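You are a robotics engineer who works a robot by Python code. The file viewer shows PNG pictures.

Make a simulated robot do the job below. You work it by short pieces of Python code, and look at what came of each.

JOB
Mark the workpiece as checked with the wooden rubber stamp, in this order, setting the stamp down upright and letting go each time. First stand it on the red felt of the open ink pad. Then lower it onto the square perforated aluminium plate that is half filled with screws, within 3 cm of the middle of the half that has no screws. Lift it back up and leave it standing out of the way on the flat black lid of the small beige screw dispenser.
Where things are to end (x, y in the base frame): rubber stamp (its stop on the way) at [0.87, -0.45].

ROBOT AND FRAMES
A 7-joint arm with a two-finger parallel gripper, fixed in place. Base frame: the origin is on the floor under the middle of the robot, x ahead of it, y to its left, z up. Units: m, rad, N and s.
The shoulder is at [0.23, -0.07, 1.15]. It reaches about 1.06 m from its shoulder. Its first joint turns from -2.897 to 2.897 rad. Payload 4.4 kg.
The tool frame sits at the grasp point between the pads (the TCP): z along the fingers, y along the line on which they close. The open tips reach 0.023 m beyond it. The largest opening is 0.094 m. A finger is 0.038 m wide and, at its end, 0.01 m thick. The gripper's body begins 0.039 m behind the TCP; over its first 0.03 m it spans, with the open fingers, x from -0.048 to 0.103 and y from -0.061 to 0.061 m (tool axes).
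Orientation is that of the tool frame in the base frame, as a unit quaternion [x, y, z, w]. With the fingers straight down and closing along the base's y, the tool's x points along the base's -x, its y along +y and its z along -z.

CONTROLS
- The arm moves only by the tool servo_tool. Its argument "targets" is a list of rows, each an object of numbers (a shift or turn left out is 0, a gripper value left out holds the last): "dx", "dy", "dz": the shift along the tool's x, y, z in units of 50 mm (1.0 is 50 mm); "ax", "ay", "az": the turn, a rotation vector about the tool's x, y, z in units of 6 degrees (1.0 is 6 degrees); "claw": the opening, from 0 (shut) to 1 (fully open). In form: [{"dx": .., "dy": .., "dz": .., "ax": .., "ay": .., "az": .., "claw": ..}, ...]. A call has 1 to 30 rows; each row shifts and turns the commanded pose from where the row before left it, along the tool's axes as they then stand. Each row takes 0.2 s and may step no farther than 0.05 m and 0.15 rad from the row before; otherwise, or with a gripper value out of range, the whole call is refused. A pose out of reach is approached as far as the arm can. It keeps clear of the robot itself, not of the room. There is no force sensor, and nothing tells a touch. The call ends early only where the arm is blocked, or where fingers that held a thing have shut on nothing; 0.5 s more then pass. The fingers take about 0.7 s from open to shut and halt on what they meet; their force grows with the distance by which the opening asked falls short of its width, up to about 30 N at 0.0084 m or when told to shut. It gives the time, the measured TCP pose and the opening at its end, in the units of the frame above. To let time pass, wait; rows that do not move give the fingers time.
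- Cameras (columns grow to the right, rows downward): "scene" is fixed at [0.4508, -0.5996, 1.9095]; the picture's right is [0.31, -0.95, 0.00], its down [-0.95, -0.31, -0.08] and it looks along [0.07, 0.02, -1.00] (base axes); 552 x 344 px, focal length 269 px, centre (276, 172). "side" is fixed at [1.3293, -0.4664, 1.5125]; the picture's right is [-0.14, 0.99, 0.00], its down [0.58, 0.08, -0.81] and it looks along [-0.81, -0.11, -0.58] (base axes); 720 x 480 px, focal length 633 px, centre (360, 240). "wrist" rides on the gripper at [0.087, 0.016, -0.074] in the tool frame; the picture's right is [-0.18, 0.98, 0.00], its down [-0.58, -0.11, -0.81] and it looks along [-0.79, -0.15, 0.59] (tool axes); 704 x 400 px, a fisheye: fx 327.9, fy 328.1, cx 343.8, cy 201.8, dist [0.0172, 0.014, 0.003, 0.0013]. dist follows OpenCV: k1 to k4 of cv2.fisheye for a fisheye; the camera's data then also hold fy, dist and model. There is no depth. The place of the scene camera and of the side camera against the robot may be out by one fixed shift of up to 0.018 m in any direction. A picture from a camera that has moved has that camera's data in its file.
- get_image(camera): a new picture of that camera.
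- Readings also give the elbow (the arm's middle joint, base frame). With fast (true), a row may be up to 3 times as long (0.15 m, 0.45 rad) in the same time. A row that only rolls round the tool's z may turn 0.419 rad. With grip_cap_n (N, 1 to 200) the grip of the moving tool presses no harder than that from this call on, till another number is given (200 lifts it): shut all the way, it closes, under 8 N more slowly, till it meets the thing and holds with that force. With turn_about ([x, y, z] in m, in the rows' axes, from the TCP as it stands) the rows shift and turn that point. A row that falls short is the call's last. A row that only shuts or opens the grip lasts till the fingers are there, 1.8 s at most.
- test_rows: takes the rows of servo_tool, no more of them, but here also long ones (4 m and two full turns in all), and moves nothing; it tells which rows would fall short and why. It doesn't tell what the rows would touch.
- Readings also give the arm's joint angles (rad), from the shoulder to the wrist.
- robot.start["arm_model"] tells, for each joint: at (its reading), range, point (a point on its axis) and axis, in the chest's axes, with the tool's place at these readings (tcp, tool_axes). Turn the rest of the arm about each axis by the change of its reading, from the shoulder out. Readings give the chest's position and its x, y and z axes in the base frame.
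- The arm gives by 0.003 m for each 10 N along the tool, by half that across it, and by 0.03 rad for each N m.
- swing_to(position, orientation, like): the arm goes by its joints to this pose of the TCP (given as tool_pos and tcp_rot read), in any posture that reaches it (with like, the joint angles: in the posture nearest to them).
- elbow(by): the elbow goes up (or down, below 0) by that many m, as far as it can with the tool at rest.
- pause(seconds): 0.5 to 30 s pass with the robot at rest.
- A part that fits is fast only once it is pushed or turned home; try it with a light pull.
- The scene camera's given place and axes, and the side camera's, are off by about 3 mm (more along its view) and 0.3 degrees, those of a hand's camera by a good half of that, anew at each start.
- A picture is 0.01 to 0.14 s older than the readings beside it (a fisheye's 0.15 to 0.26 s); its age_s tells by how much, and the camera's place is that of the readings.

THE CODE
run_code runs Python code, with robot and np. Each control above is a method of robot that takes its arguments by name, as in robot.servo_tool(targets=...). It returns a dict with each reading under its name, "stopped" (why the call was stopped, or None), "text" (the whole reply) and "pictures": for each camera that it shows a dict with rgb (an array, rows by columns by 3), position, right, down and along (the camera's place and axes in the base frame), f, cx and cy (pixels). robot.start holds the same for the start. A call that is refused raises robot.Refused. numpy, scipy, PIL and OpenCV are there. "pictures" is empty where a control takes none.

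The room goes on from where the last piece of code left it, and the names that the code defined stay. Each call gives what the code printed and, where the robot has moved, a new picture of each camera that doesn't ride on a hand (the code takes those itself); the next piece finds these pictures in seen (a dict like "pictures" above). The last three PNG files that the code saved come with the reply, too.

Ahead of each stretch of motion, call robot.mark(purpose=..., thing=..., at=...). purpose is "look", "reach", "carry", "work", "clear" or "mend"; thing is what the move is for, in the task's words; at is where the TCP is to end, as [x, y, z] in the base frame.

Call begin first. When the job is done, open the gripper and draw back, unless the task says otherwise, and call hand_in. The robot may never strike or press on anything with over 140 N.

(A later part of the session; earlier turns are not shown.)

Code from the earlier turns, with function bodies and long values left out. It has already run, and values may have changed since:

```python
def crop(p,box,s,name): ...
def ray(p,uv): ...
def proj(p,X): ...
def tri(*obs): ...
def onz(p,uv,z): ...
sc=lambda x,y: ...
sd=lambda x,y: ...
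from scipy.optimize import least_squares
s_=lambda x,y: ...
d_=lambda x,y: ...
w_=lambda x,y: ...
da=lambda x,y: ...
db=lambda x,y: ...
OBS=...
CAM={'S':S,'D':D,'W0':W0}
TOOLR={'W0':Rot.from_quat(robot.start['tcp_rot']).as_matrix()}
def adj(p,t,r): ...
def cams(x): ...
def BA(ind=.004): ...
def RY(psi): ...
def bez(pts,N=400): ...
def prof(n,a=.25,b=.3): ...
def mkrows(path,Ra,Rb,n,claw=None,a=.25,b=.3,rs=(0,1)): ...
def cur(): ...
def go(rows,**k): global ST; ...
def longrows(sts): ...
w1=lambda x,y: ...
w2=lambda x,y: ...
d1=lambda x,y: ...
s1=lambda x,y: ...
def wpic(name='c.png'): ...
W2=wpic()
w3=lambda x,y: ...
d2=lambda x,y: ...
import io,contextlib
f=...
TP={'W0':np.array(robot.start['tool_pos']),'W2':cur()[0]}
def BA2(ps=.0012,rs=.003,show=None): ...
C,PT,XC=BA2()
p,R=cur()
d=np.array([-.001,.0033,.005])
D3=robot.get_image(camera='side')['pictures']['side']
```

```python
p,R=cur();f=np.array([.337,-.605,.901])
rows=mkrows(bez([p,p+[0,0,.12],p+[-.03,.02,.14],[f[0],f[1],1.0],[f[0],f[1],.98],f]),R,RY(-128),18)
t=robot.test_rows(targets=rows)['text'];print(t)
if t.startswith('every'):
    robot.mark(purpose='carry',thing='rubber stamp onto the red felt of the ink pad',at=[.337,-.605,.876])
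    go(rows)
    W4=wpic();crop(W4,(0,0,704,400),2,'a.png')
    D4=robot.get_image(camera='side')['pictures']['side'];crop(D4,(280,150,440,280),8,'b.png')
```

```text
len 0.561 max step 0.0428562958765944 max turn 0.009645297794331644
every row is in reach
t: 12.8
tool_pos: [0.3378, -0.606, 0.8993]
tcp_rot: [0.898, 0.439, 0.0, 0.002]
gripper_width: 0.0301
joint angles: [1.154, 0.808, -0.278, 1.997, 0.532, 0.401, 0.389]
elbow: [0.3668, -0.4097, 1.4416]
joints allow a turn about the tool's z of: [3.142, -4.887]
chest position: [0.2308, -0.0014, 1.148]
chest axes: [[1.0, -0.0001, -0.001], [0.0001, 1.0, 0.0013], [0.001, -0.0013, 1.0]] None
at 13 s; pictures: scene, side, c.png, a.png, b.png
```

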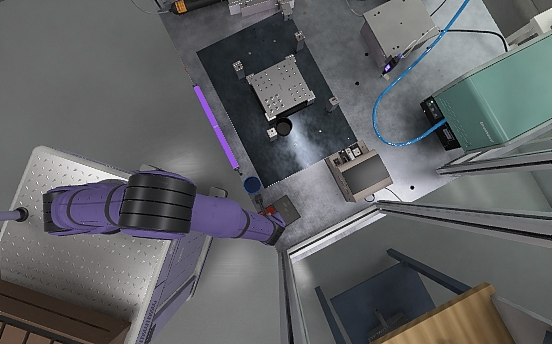

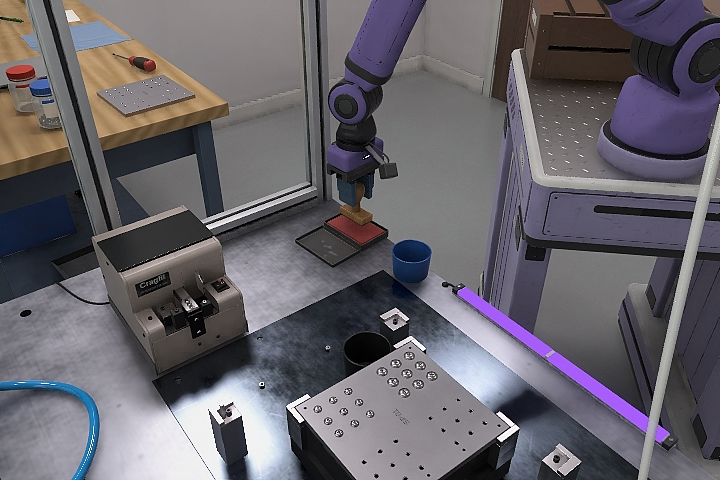

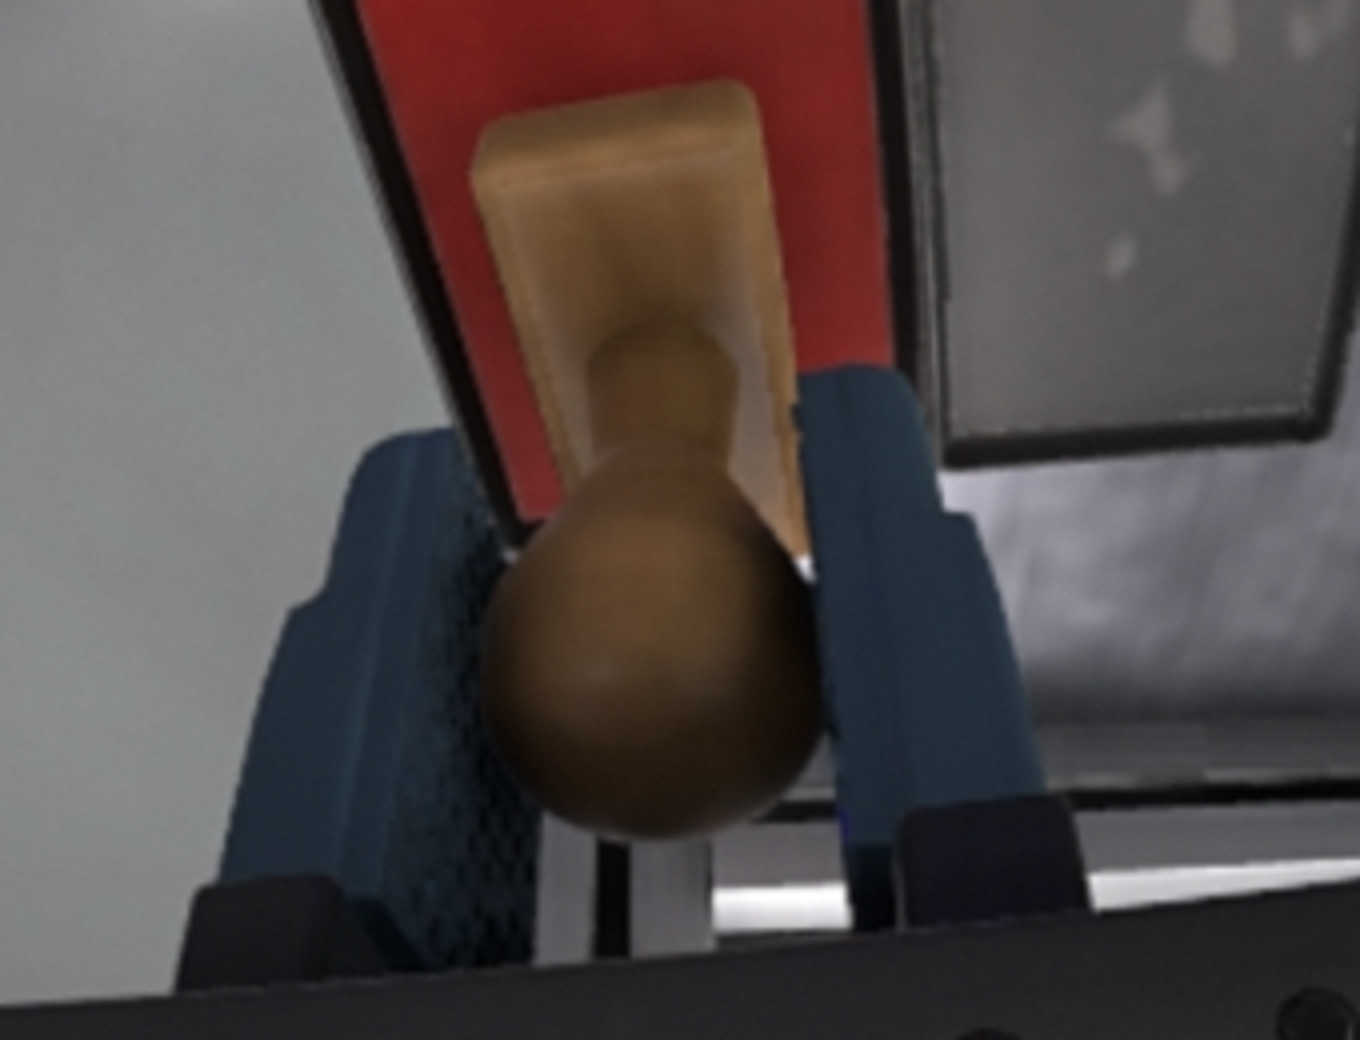

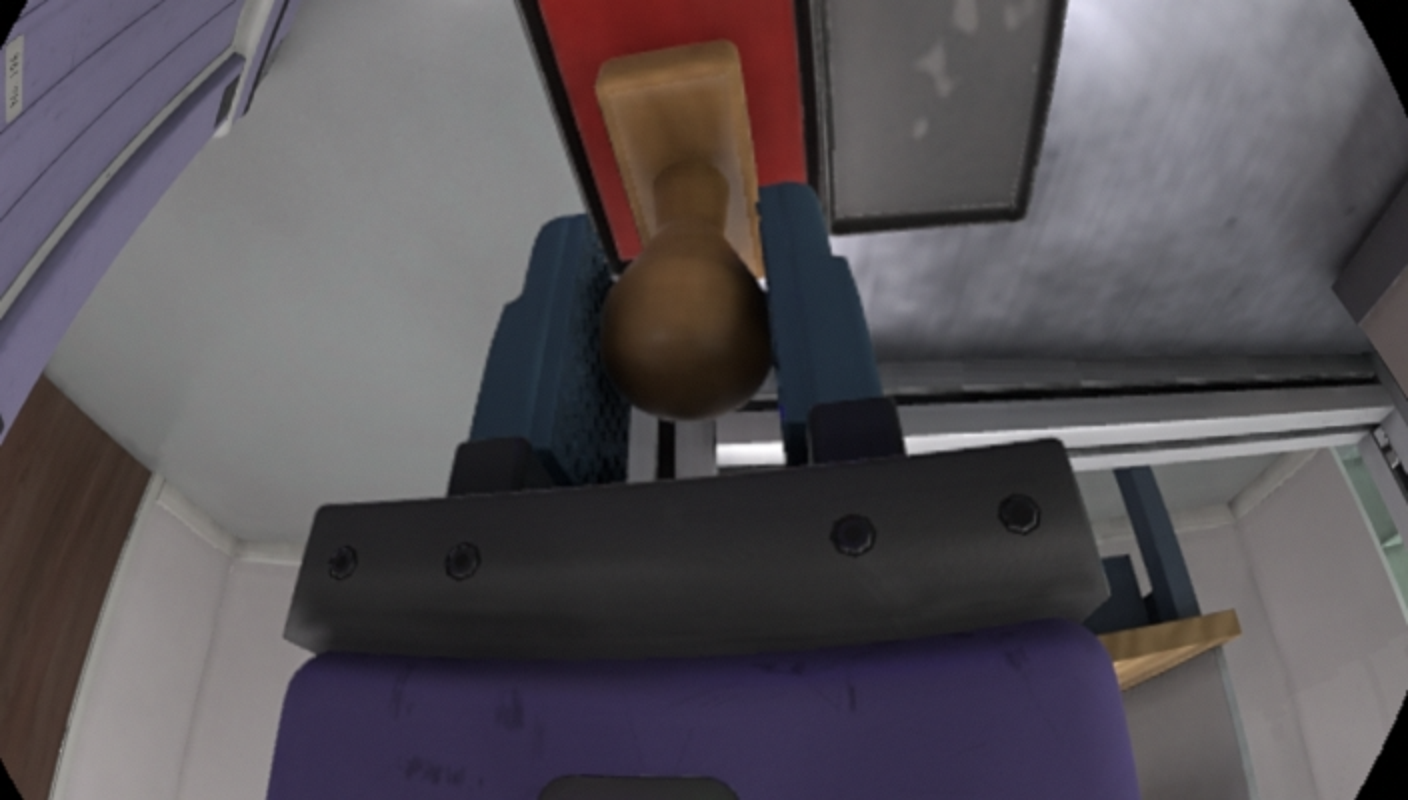

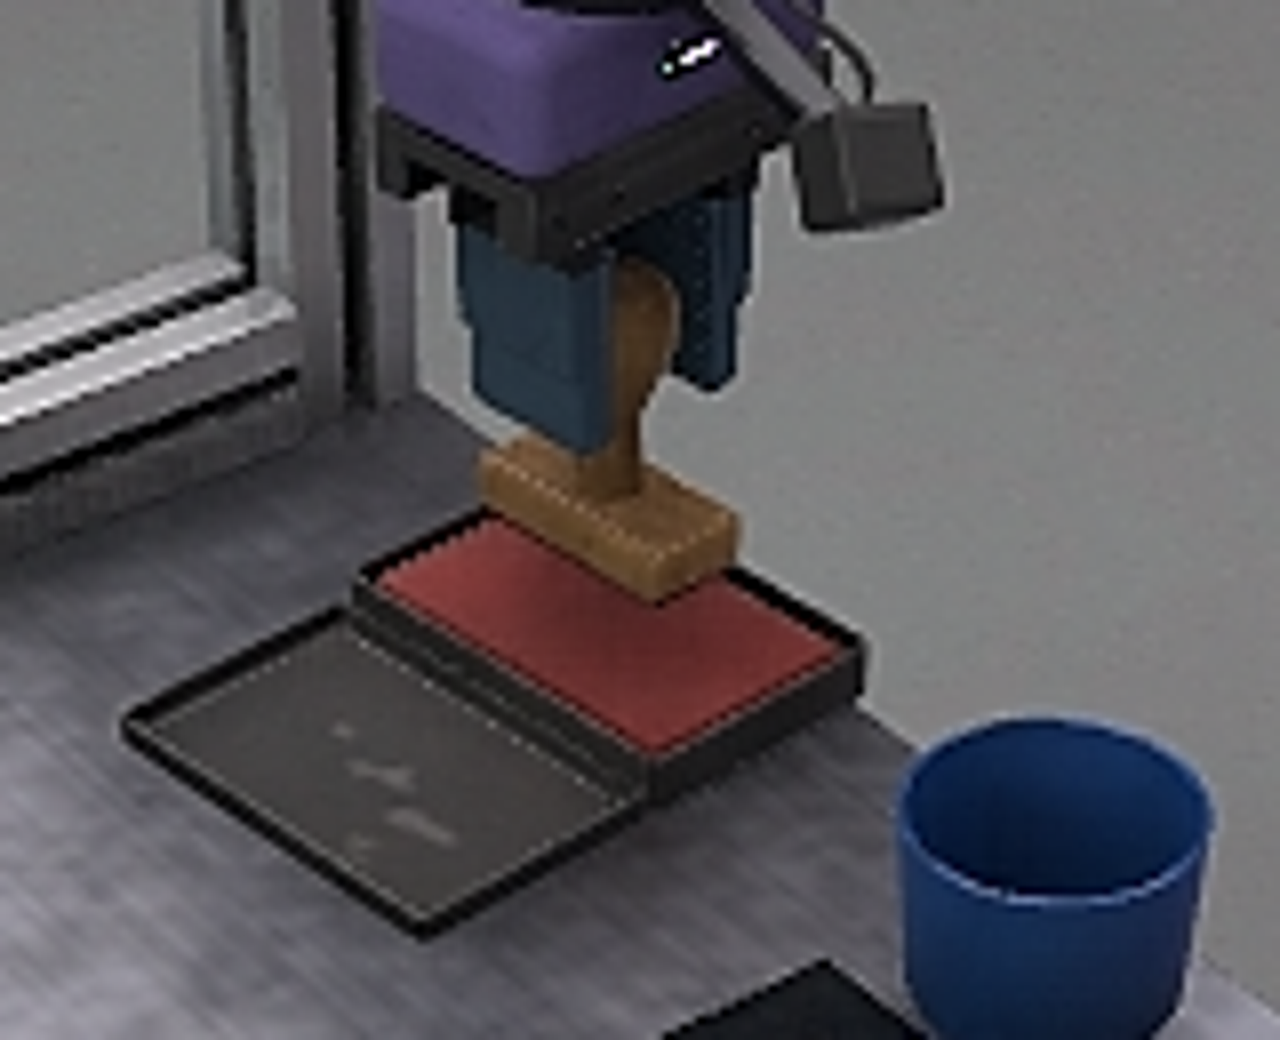

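```python
p,R=cur()
X=tri((W4,w3(520,520)),(C['D'],db(563,164)),(C['S'],s_(258,1026)));print(X)
for uv in (w3(520,520),w3(357,0),w3(868,0),w3(893,360)): print(R.inv().apply(onz(W4,uv,.811)-p).round(4))
def down(dist,n=5,dx=0,dy=0):
    s=np.diff(np.r_[0,prof(n,.2,.7)])
    return [dict(dx=float(dx*k/.05),dy=float(dy*k/.05),dz=float(dist*k/.05)) for k in s]
if abs(X[0][2]-.811)<.004:
    go(down(.0245))
    W5=wpic()
    D5=robot.get_image(camera='side')['pictures']['side'];crop(D5,(280,150,440,280),8,'b.png')
```

```text
(array([ 0.2822, -0.624 ,  0.8112]), [0.0008, 0.0002, 0.0007])
[-0.0483 -0.0324  0.0883]
[ 0.0416 -0.0303  0.0881]
[0.029  0.0314 0.0884]
[-0.0274  0.0301  0.0885]
t: 13.8
tool_pos: [0.3383, -0.6052, 0.8774]
tcp_rot: [0.898, 0.439, 0.0, 0.002]
gripper_width: 0.0301
joint angles: [1.173, 0.846, -0.251, 1.986, 0.548, 0.368, 0.375]
elbow: [0.3647, -0.4222, 1.4269]
joints allow a turn about the tool's z of: [3.142, -4.887]
chest position: [0.2308, -0.0011, 1.148]
chest axes: [[1.0, 0.0001, -0.001], [-0.0001, 1.0, 0.0011], [0.001, -0.0011, 1.0]] None
at 14 s; pictures: scene, side, c.png, b.png
```

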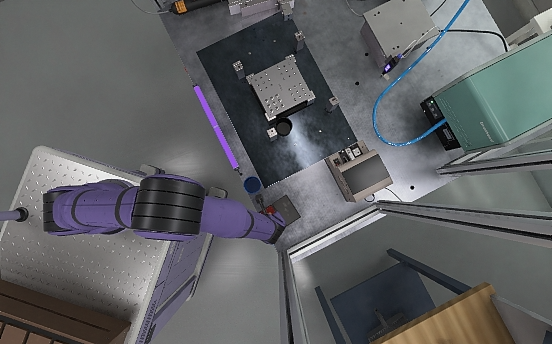

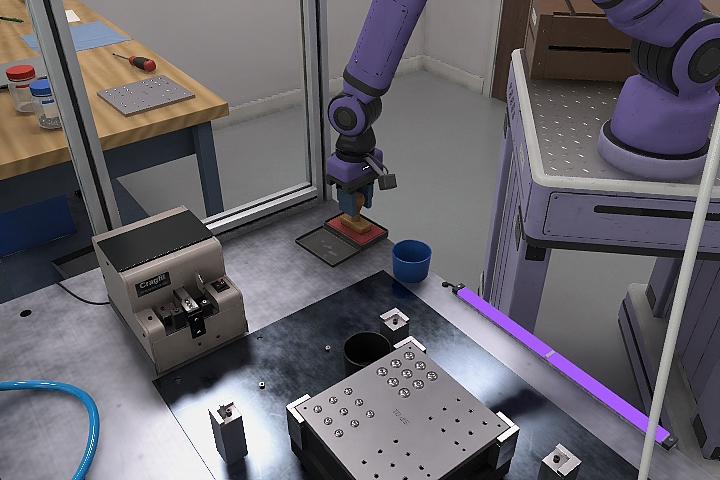

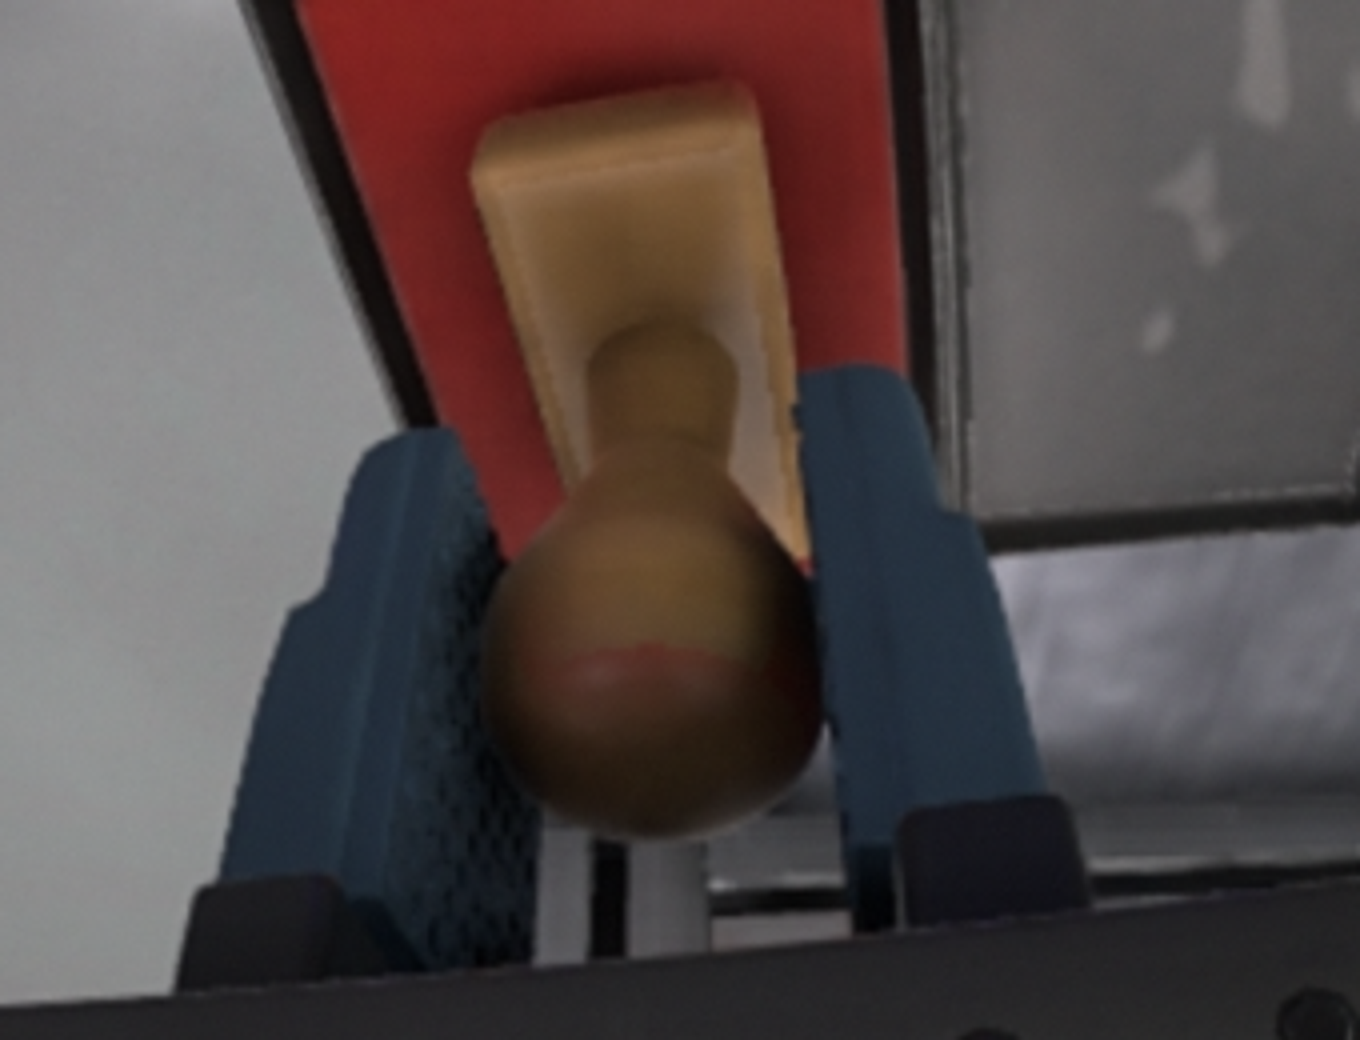

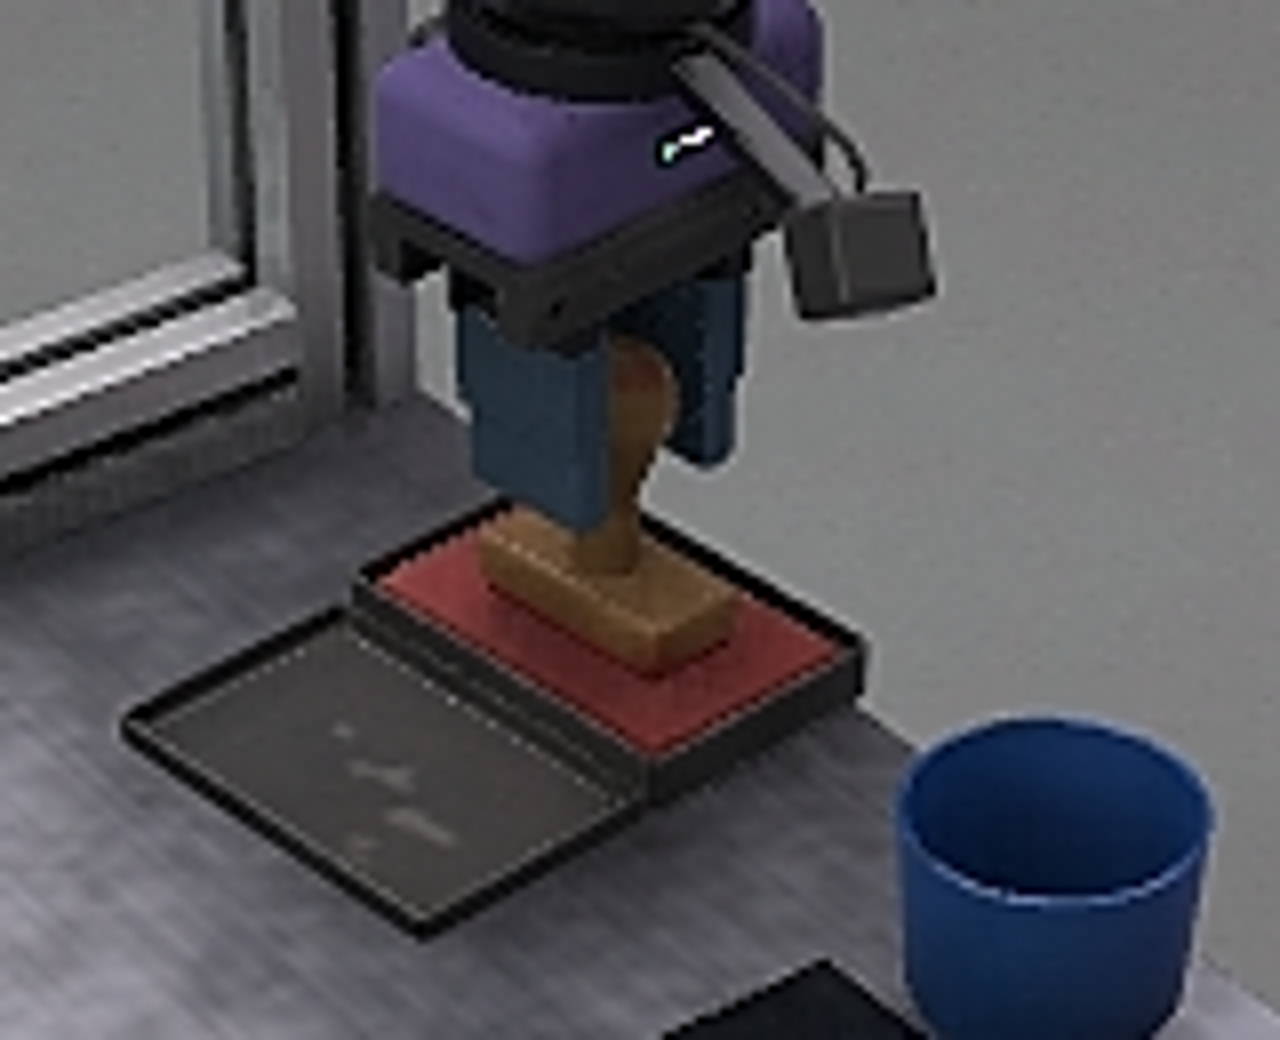

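```python
p,R=cur()
robot.mark(purpose='clear',thing='rubber stamp standing on the ink pad felt',at=p.tolist())
go([dict(claw=.75)])
ST=robot.pause(seconds=1.5);print(ST['text'])
W6=wpic()
D6=robot.get_image(camera='side')['pictures']['side'];crop(D6,(280,150,440,280),8,'b.png')
```

```text
t: 14.6
tool_pos: [0.337, -0.6053, 0.8748]
tcp_rot: [0.898, 0.439, 0.0, 0.002]
gripper_width: 0.0701
joint angles: [1.176, 0.852, -0.248, 1.986, 0.55, 0.363, 0.372]
elbow: [0.3655, -0.4221, 1.4252]
joints allow a turn about the tool's z of: [3.142, -4.887]
chest position: [0.2308, -0.0014, 1.148]
chest axes: [[1.0, 0.0, -0.001], [0.0, 1.0, 0.0013], [0.001, -0.0013, 1.0]] None
t: 16.1
tool_pos: [0.3372, -0.605, 0.8742]
tcp_rot: [0.898, 0.439, 0.0, 0.002]
gripper_width: 0.0701
joint angles: [1.176, 0.852, -0.248, 1.986, 0.55, 0.361, 0.374]
elbow: [0.3655, -0.4221, 1.4252]
chest position: [0.2308, -0.0014, 1.148]
chest axes: [[1.0, 0.0, -0.001], [0.0, 1.0, 0.0013], [0.001, -0.0013, 1.0]]
at 16 s; pictures: scene, side, c.png, b.png
```

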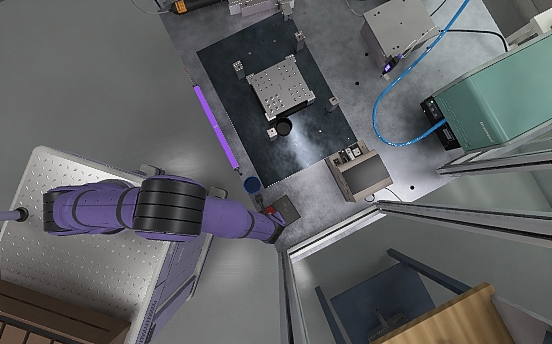

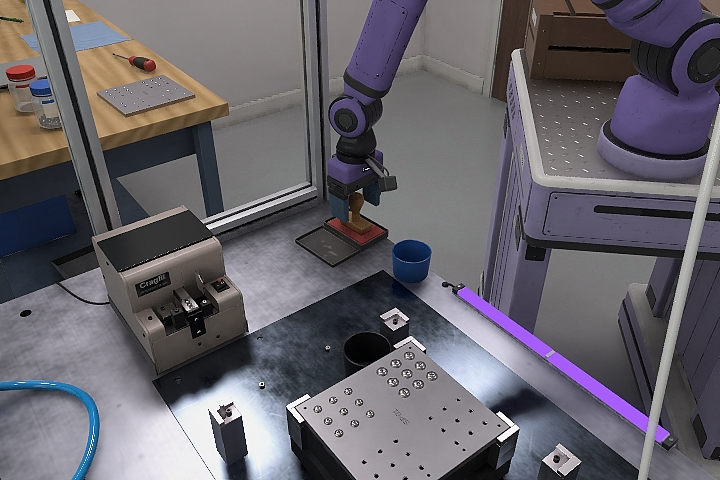

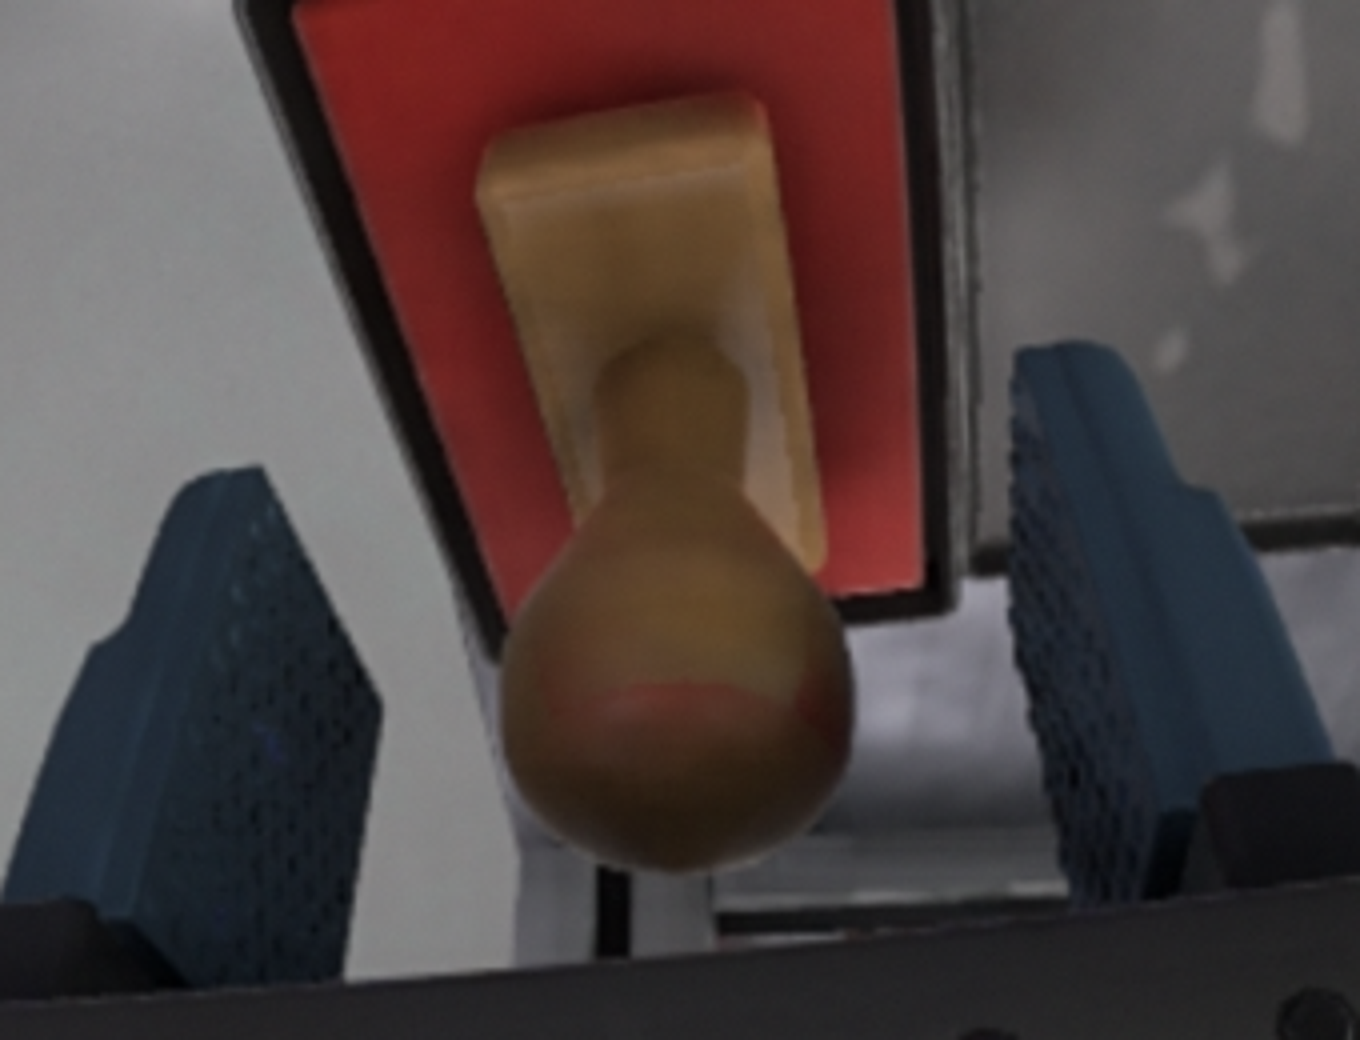

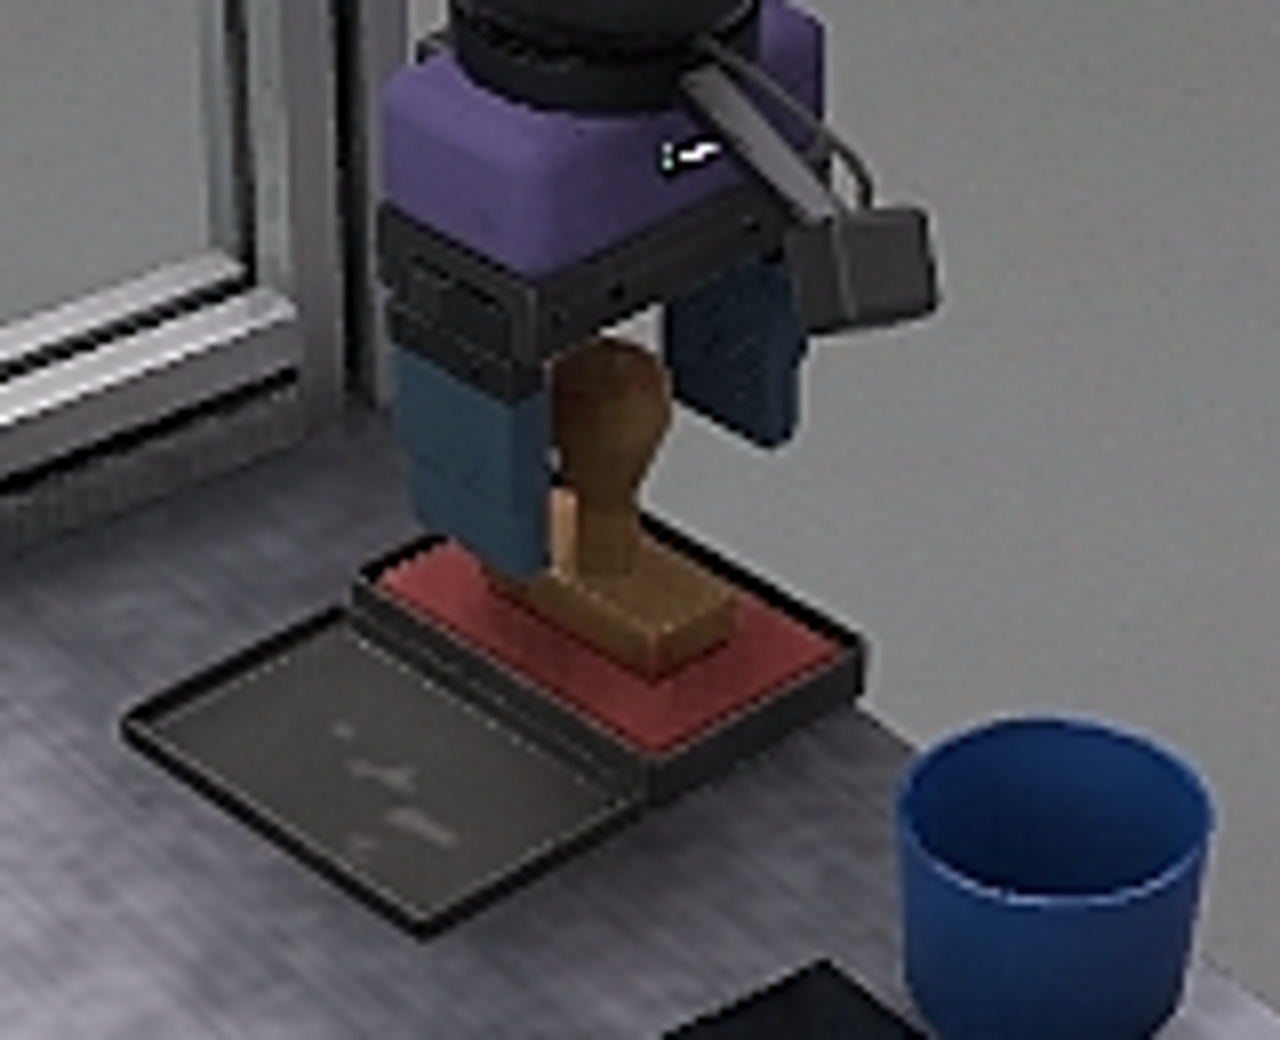

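```python
p,R=cur()
robot.mark(purpose='reach',thing='wooden rubber stamp',at=p.tolist())
go([dict(claw=0)])
if .027<ST['gripper_width']<.034:
    p=(p+cur()[0])/2;G2=p;f=np.array([.8685,-.4475,.974])
    path=bez([p,p+[0,0,.14],[.38,-.595,1.06],[.85,-.452,1.06],[f[0],f[1],1.03],f])
    print(path[::40].round(3))
    rows=mkrows(path,R,RY(-128),21)
    t=robot.test_rows(targets=rows)['text'];print(t)
    if t.startswith('every'):
        robot.mark(purpose='carry',thing='rubber stamp onto the half of the aluminium plate that has no screws',at=[.8685,-.4475,.952])
        go(rows)
        W7=wpic()
        D7=robot.get_image(camera='side')['pictures']['side'];crop(D7,(280,280,540,480),5,'b.png')
```

```text
t: 18.4
tool_pos: [0.3371, -0.6049, 0.8743]
tcp_rot: [0.899, 0.439, 0.001, -0.001]
gripper_width: 0.0302
joint angles: [1.175, 0.853, -0.25, 1.984, 0.548, 0.372, 0.375]
elbow: [0.3687, -0.4247, 1.4305]
joints allow a turn about the tool's z of: [3.142, -4.887]
chest position: [0.2308, -0.0013, 1.148]
chest axes: [[1.0, 0.0, -0.001], [0.0, 1.0, 0.0013], [0.001, -0.0013, 1.0]] None
[[ 0.337 -0.605  0.874]
 [ 0.345 -0.603  0.935]
 [ 0.376 -0.594  0.98 ]
 [ 0.435 -0.577  1.011]
 [ 0.517 -0.552  1.031]
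 [ 0.612 -0.524  1.04 ]
 [ 0.705 -0.496  1.04 ]
 [ 0.783 -0.473  1.033]
 [ 0.837 -0.457  1.019]
 [ 0.863 -0.449  0.999]]
len 0.672 max step 0.04410527687466348 max turn 0.00028870025485374
every row is in reach
t: 23.0
tool_pos: [0.8698, -0.4485, 0.9736]
tcp_rot: [0.899, 0.439, 0.002, -0.001]
gripper_width: 0.0302
joint angles: [0.286, 0.983, -0.433, 1.344, 0.463, 0.911, 1.401]
elbow: [0.6171, -0.2036, 1.3773]
joints allow a turn about the tool's z of: [1.92, -5.236]
chest position: [0.2328, -0.0003, 1.1491]
chest axes: [[1.0, 0.0001, -0.0016], [-0.0001, 1.0, 0.0008], [0.0016, -0.0008, 1.0]] None
at 23 s; pictures: scene, side, c.png, b.png
```

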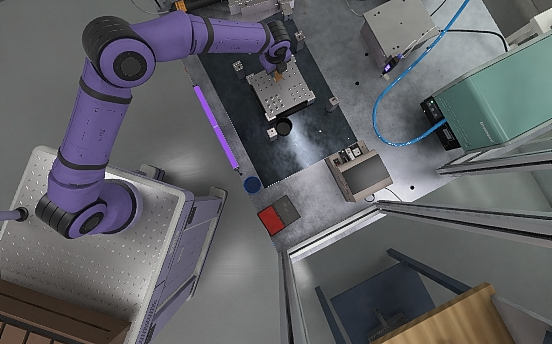

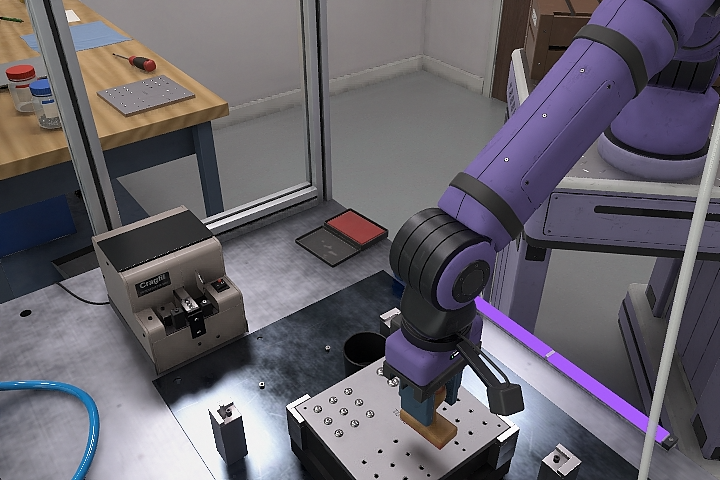

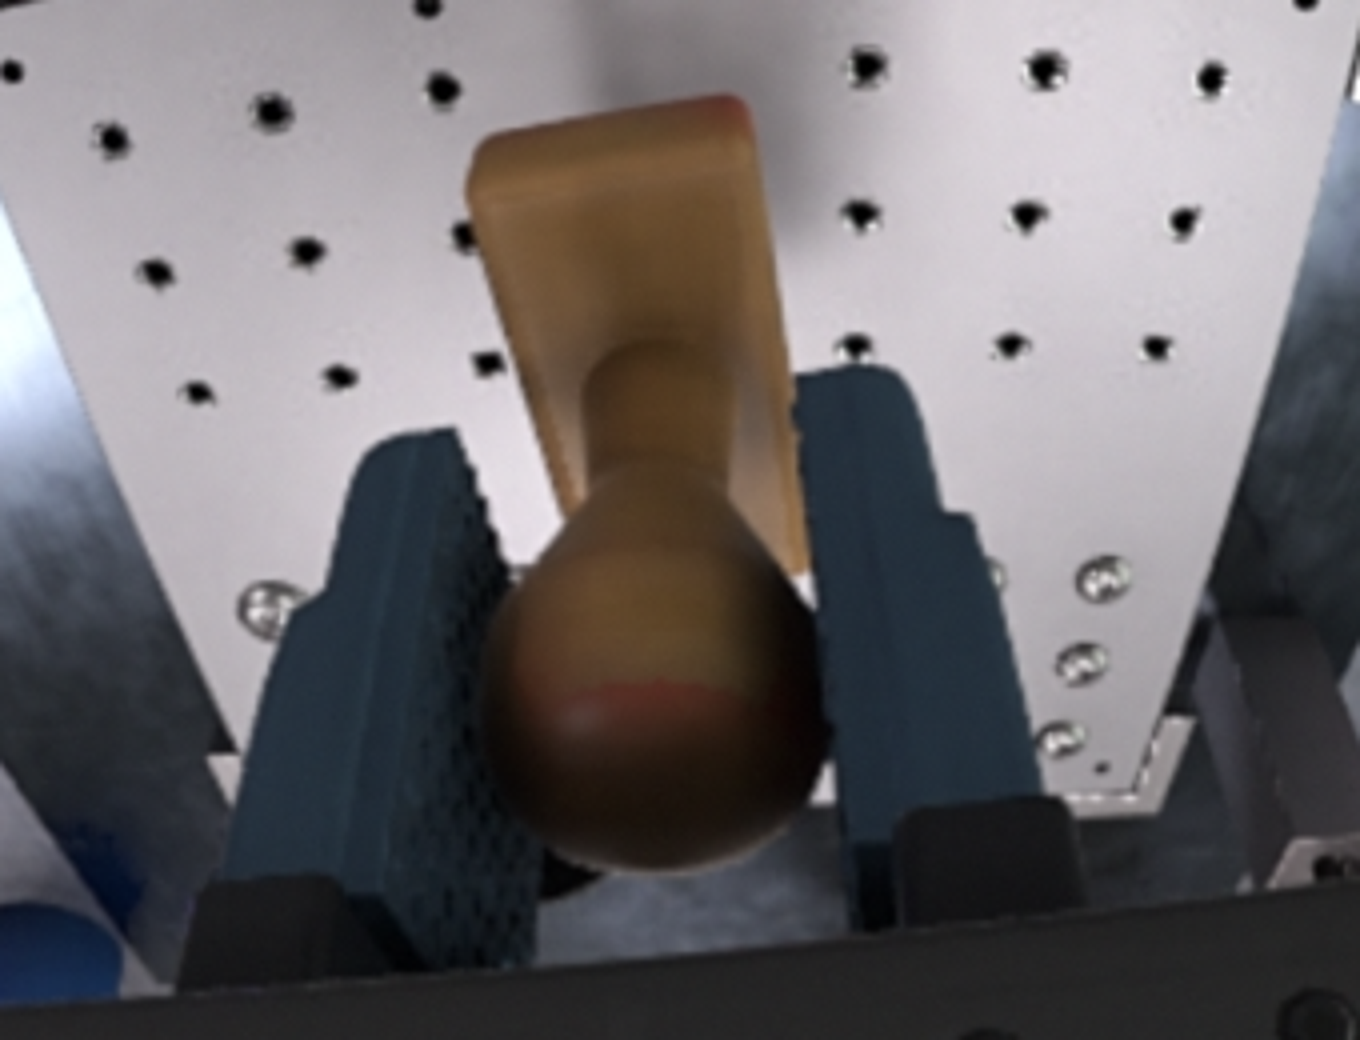

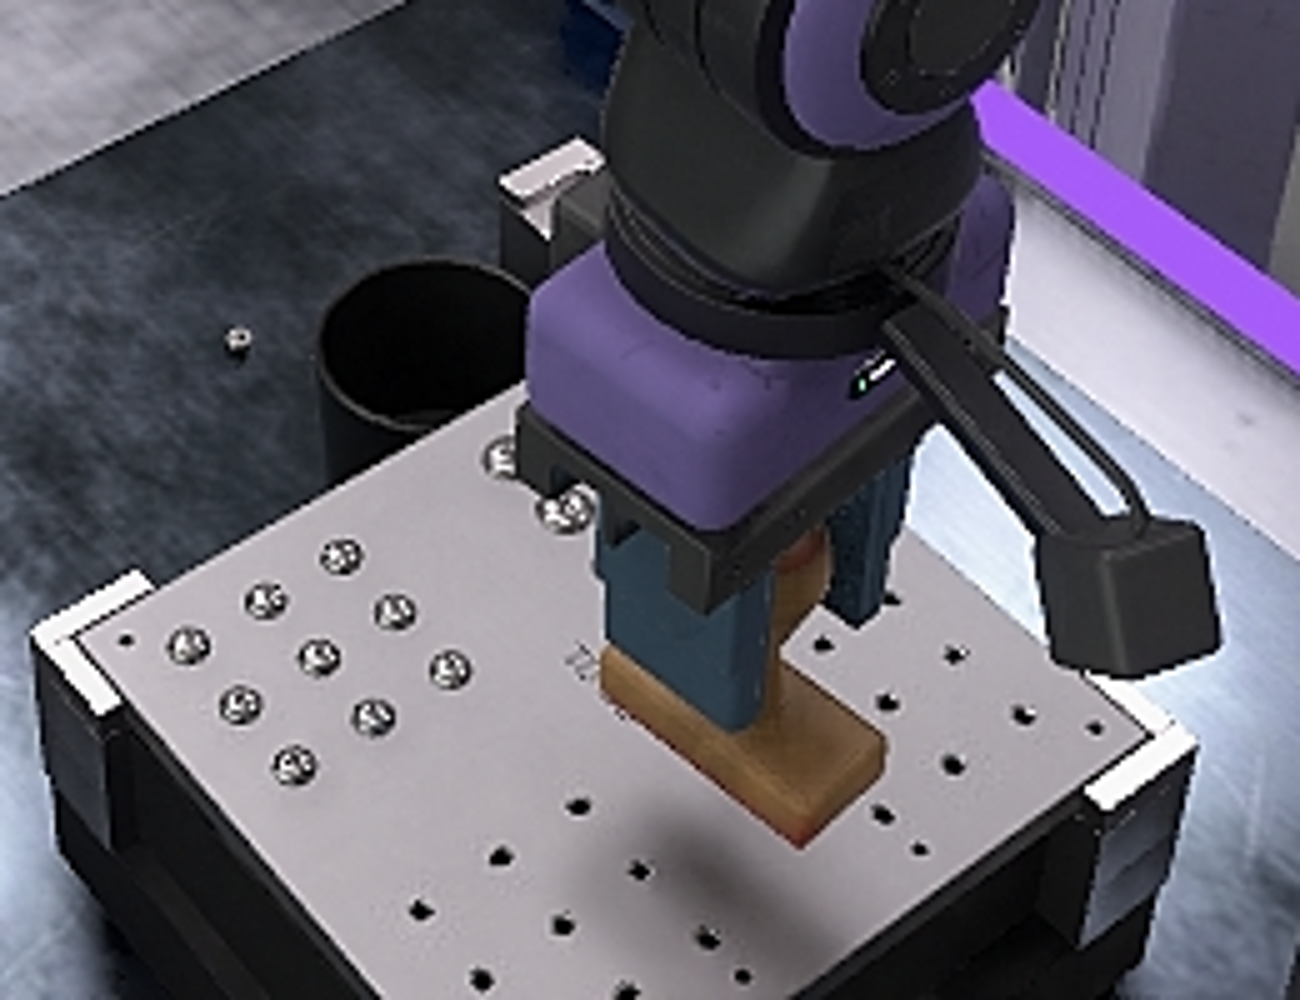

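```python
p,R=cur()
H={'h11':(198,393),'h12':(156,273),'h13':(113,139),'h21':(340,377),'h22':(308,251),'h23':(272,111),'h31':(488,363),'h33':(443,89),'c2':(11,72),'scrB':(1060,740)}
o=least_squares(lambda x:np.r_[np.concatenate([(proj(adj(W7,x[:3],x[3:]),PT[k])-w3(*uv))/.5 for k,uv in H.items()]),x[3:]/.004],np.zeros(6));print(o.x.round(4),o.cost)
m=(onz(W7,w3(308,251),.8893)+onz(W7,w3(1027,215),.8893))/2;print('middle of empty half',m)
gap=p[2]-.0633-.8893;print(gap,gap+o.x[2])
if abs(o.x[2])<.003:
    go(down(gap+o.x[2]/2+.0012))
    W8=wpic()
    D8=robot.get_image(camera='side')['pictures']['side'];crop(D8,(280,280,540,480),5,'b.png')
```

```text
[-0.0013 -0.0021  0.0013  0.0021  0.0012 -0.0023] 5.159053338181807
middle of empty half [ 0.87205 -0.4464   0.8893 ]
0.02100000000000002 0.022346164716798525
t: 24.2
tool_pos: [0.8693, -0.4476, 0.9529]
tcp_rot: [0.899, 0.439, 0.002, -0.001]
gripper_width: 0.0302
joint angles: [0.291, 1.011, -0.422, 1.346, 0.471, 0.883, 1.395]
elbow: [0.6216, -0.2081, 1.3677]
joints allow a turn about the tool's z of: [1.92, -5.236]
chest position: [0.2328, -0.0003, 1.1491]
chest axes: [[1.0, 0.0, -0.0016], [0.0, 1.0, 0.0008], [0.0016, -0.0008, 1.0]] None
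at 24 s; pictures: scene, side, c.png, b.png
```

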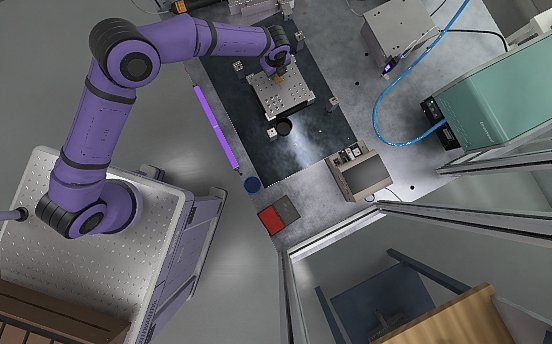

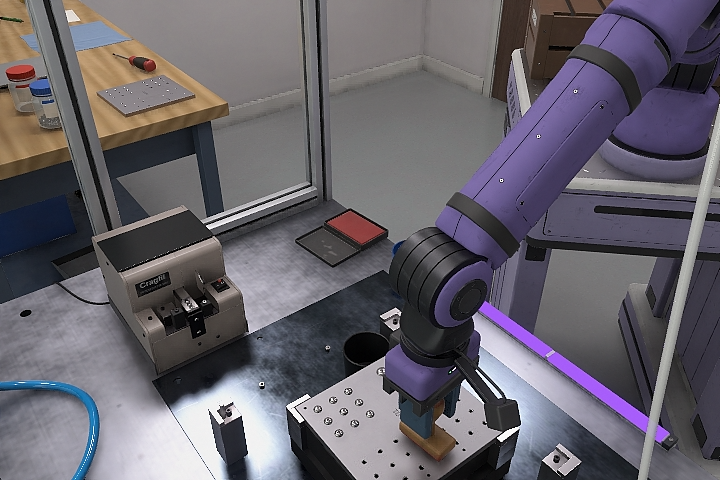

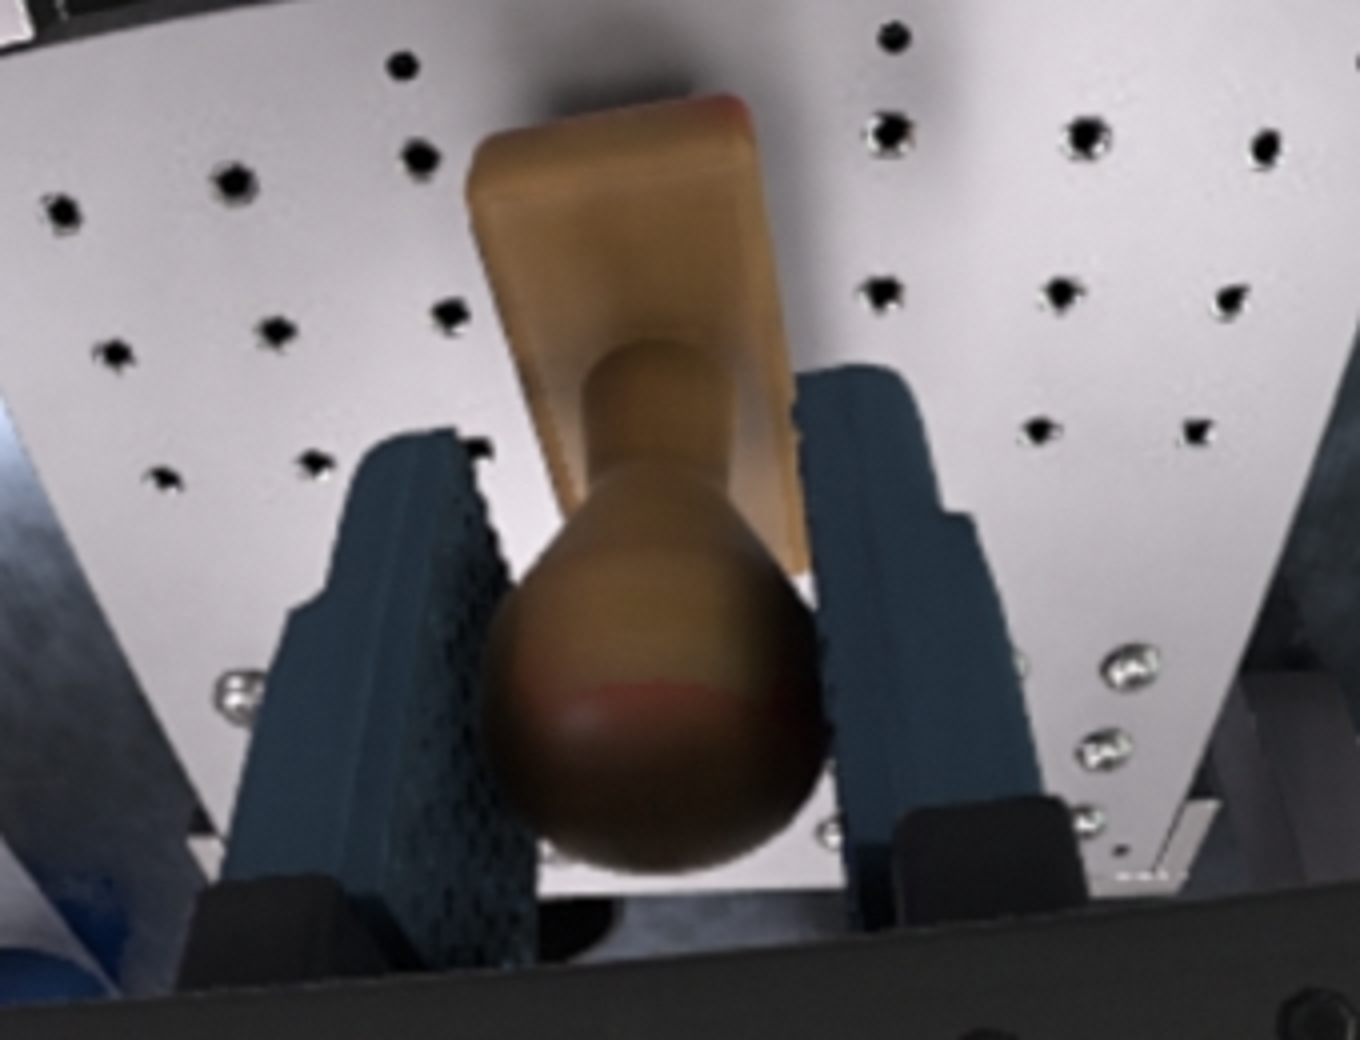

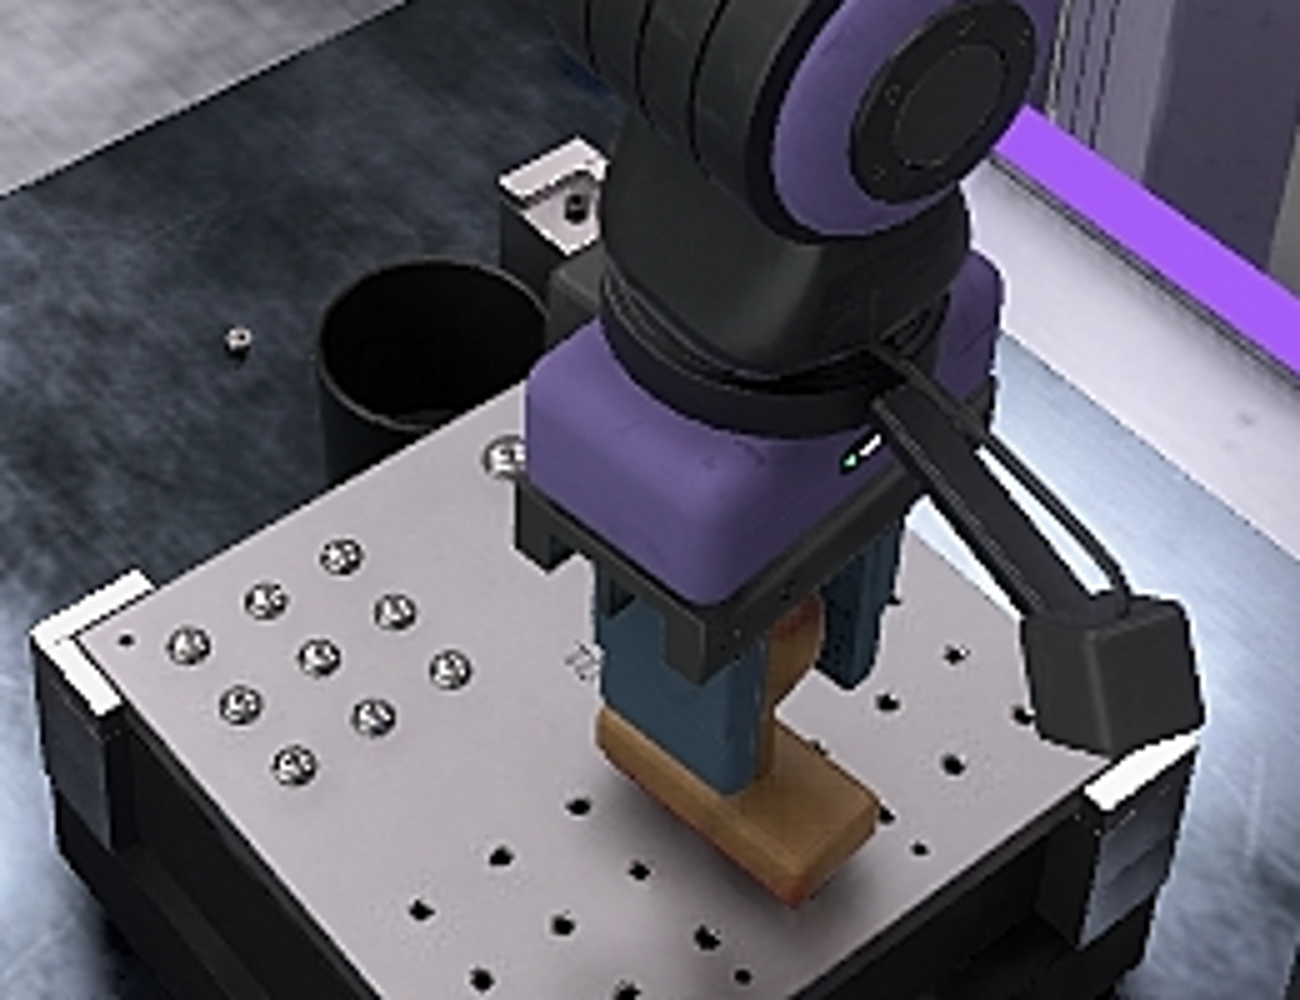

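```python
p,R=cur()
robot.mark(purpose='clear',thing='rubber stamp standing on the aluminium plate',at=p.tolist())
go([dict(claw=.75)]);pa=cur()[0]
ST=robot.pause(seconds=1.5);print(ST['text'])
W9=wpic()
D9=robot.get_image(camera='side')['pictures']['side'];crop(D9,(280,280,540,480),5,'b.png')
p,R=cur();p=(p+pa)/2
lid=np.mean([PT['lid%d'%i] for i in (1,2,3,4)],axis=0);print(lid)
for xy in ([.603,-.862],[.598,-.856],[.593,-.851]):
    f=np.array(xy+[1.032])
    path=bez([p,p+[0,0,.09],[.85,-.48,1.07],[f[0]+.015,f[1]+.02,1.085],[f[0],f[1],1.07],f])
    rows=mkrows(path,R,RY(-128),18)
    print(xy,robot.test_rows(targets=rows+[dict(dz=.45),dict(dz=-1.8)])['text'])
```

```text
t: 25.0
tool_pos: [0.8682, -0.4487, 0.9534]
tcp_rot: [0.899, 0.439, 0.001, -0.001]
gripper_width: 0.0701
joint angles: [0.293, 1.011, -0.422, 1.346, 0.471, 0.883, 1.393]
elbow: [0.6217, -0.2064, 1.3635]
joints allow a turn about the tool's z of: [1.92, -5.236]
chest position: [0.2327, -0.0003, 1.1491]
chest axes: [[1.0, 0.0, -0.0016], [0.0, 1.0, 0.0008], [0.0016, -0.0008, 1.0]] None
t: 26.5
tool_pos: [0.8681, -0.4487, 0.9534]
tcp_rot: [0.899, 0.439, 0.001, -0.001]
gripper_width: 0.0701
joint angles: [0.293, 1.011, -0.422, 1.346, 0.471, 0.883, 1.393]
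elbow: [0.6217, -0.2064, 1.3635]
chest position: [0.2327, -0.0003, 1.1491]
chest axes: [[1.0, 0.0, -0.0016], [0.0, 1.0, 0.0008], [0.0016, -0.0008, 1.0]]
[ 0.60627579 -0.86921553  0.94859115]
len 0.559 max step 0.04272614429842913 max turn 0.00022778390242700266
[0.603, -0.862] every row is in reach
len 0.557 max step 0.04255848429918657 max turn 0.00022778390242700266
[0.598, -0.856] every row is in reach
len 0.556 max step 0.04245969169417047 max turn 0.00022778390242700266
[0.593, -0.851] every row is in reach
at 27 s; pictures: scene, side, c.png, b.png
```

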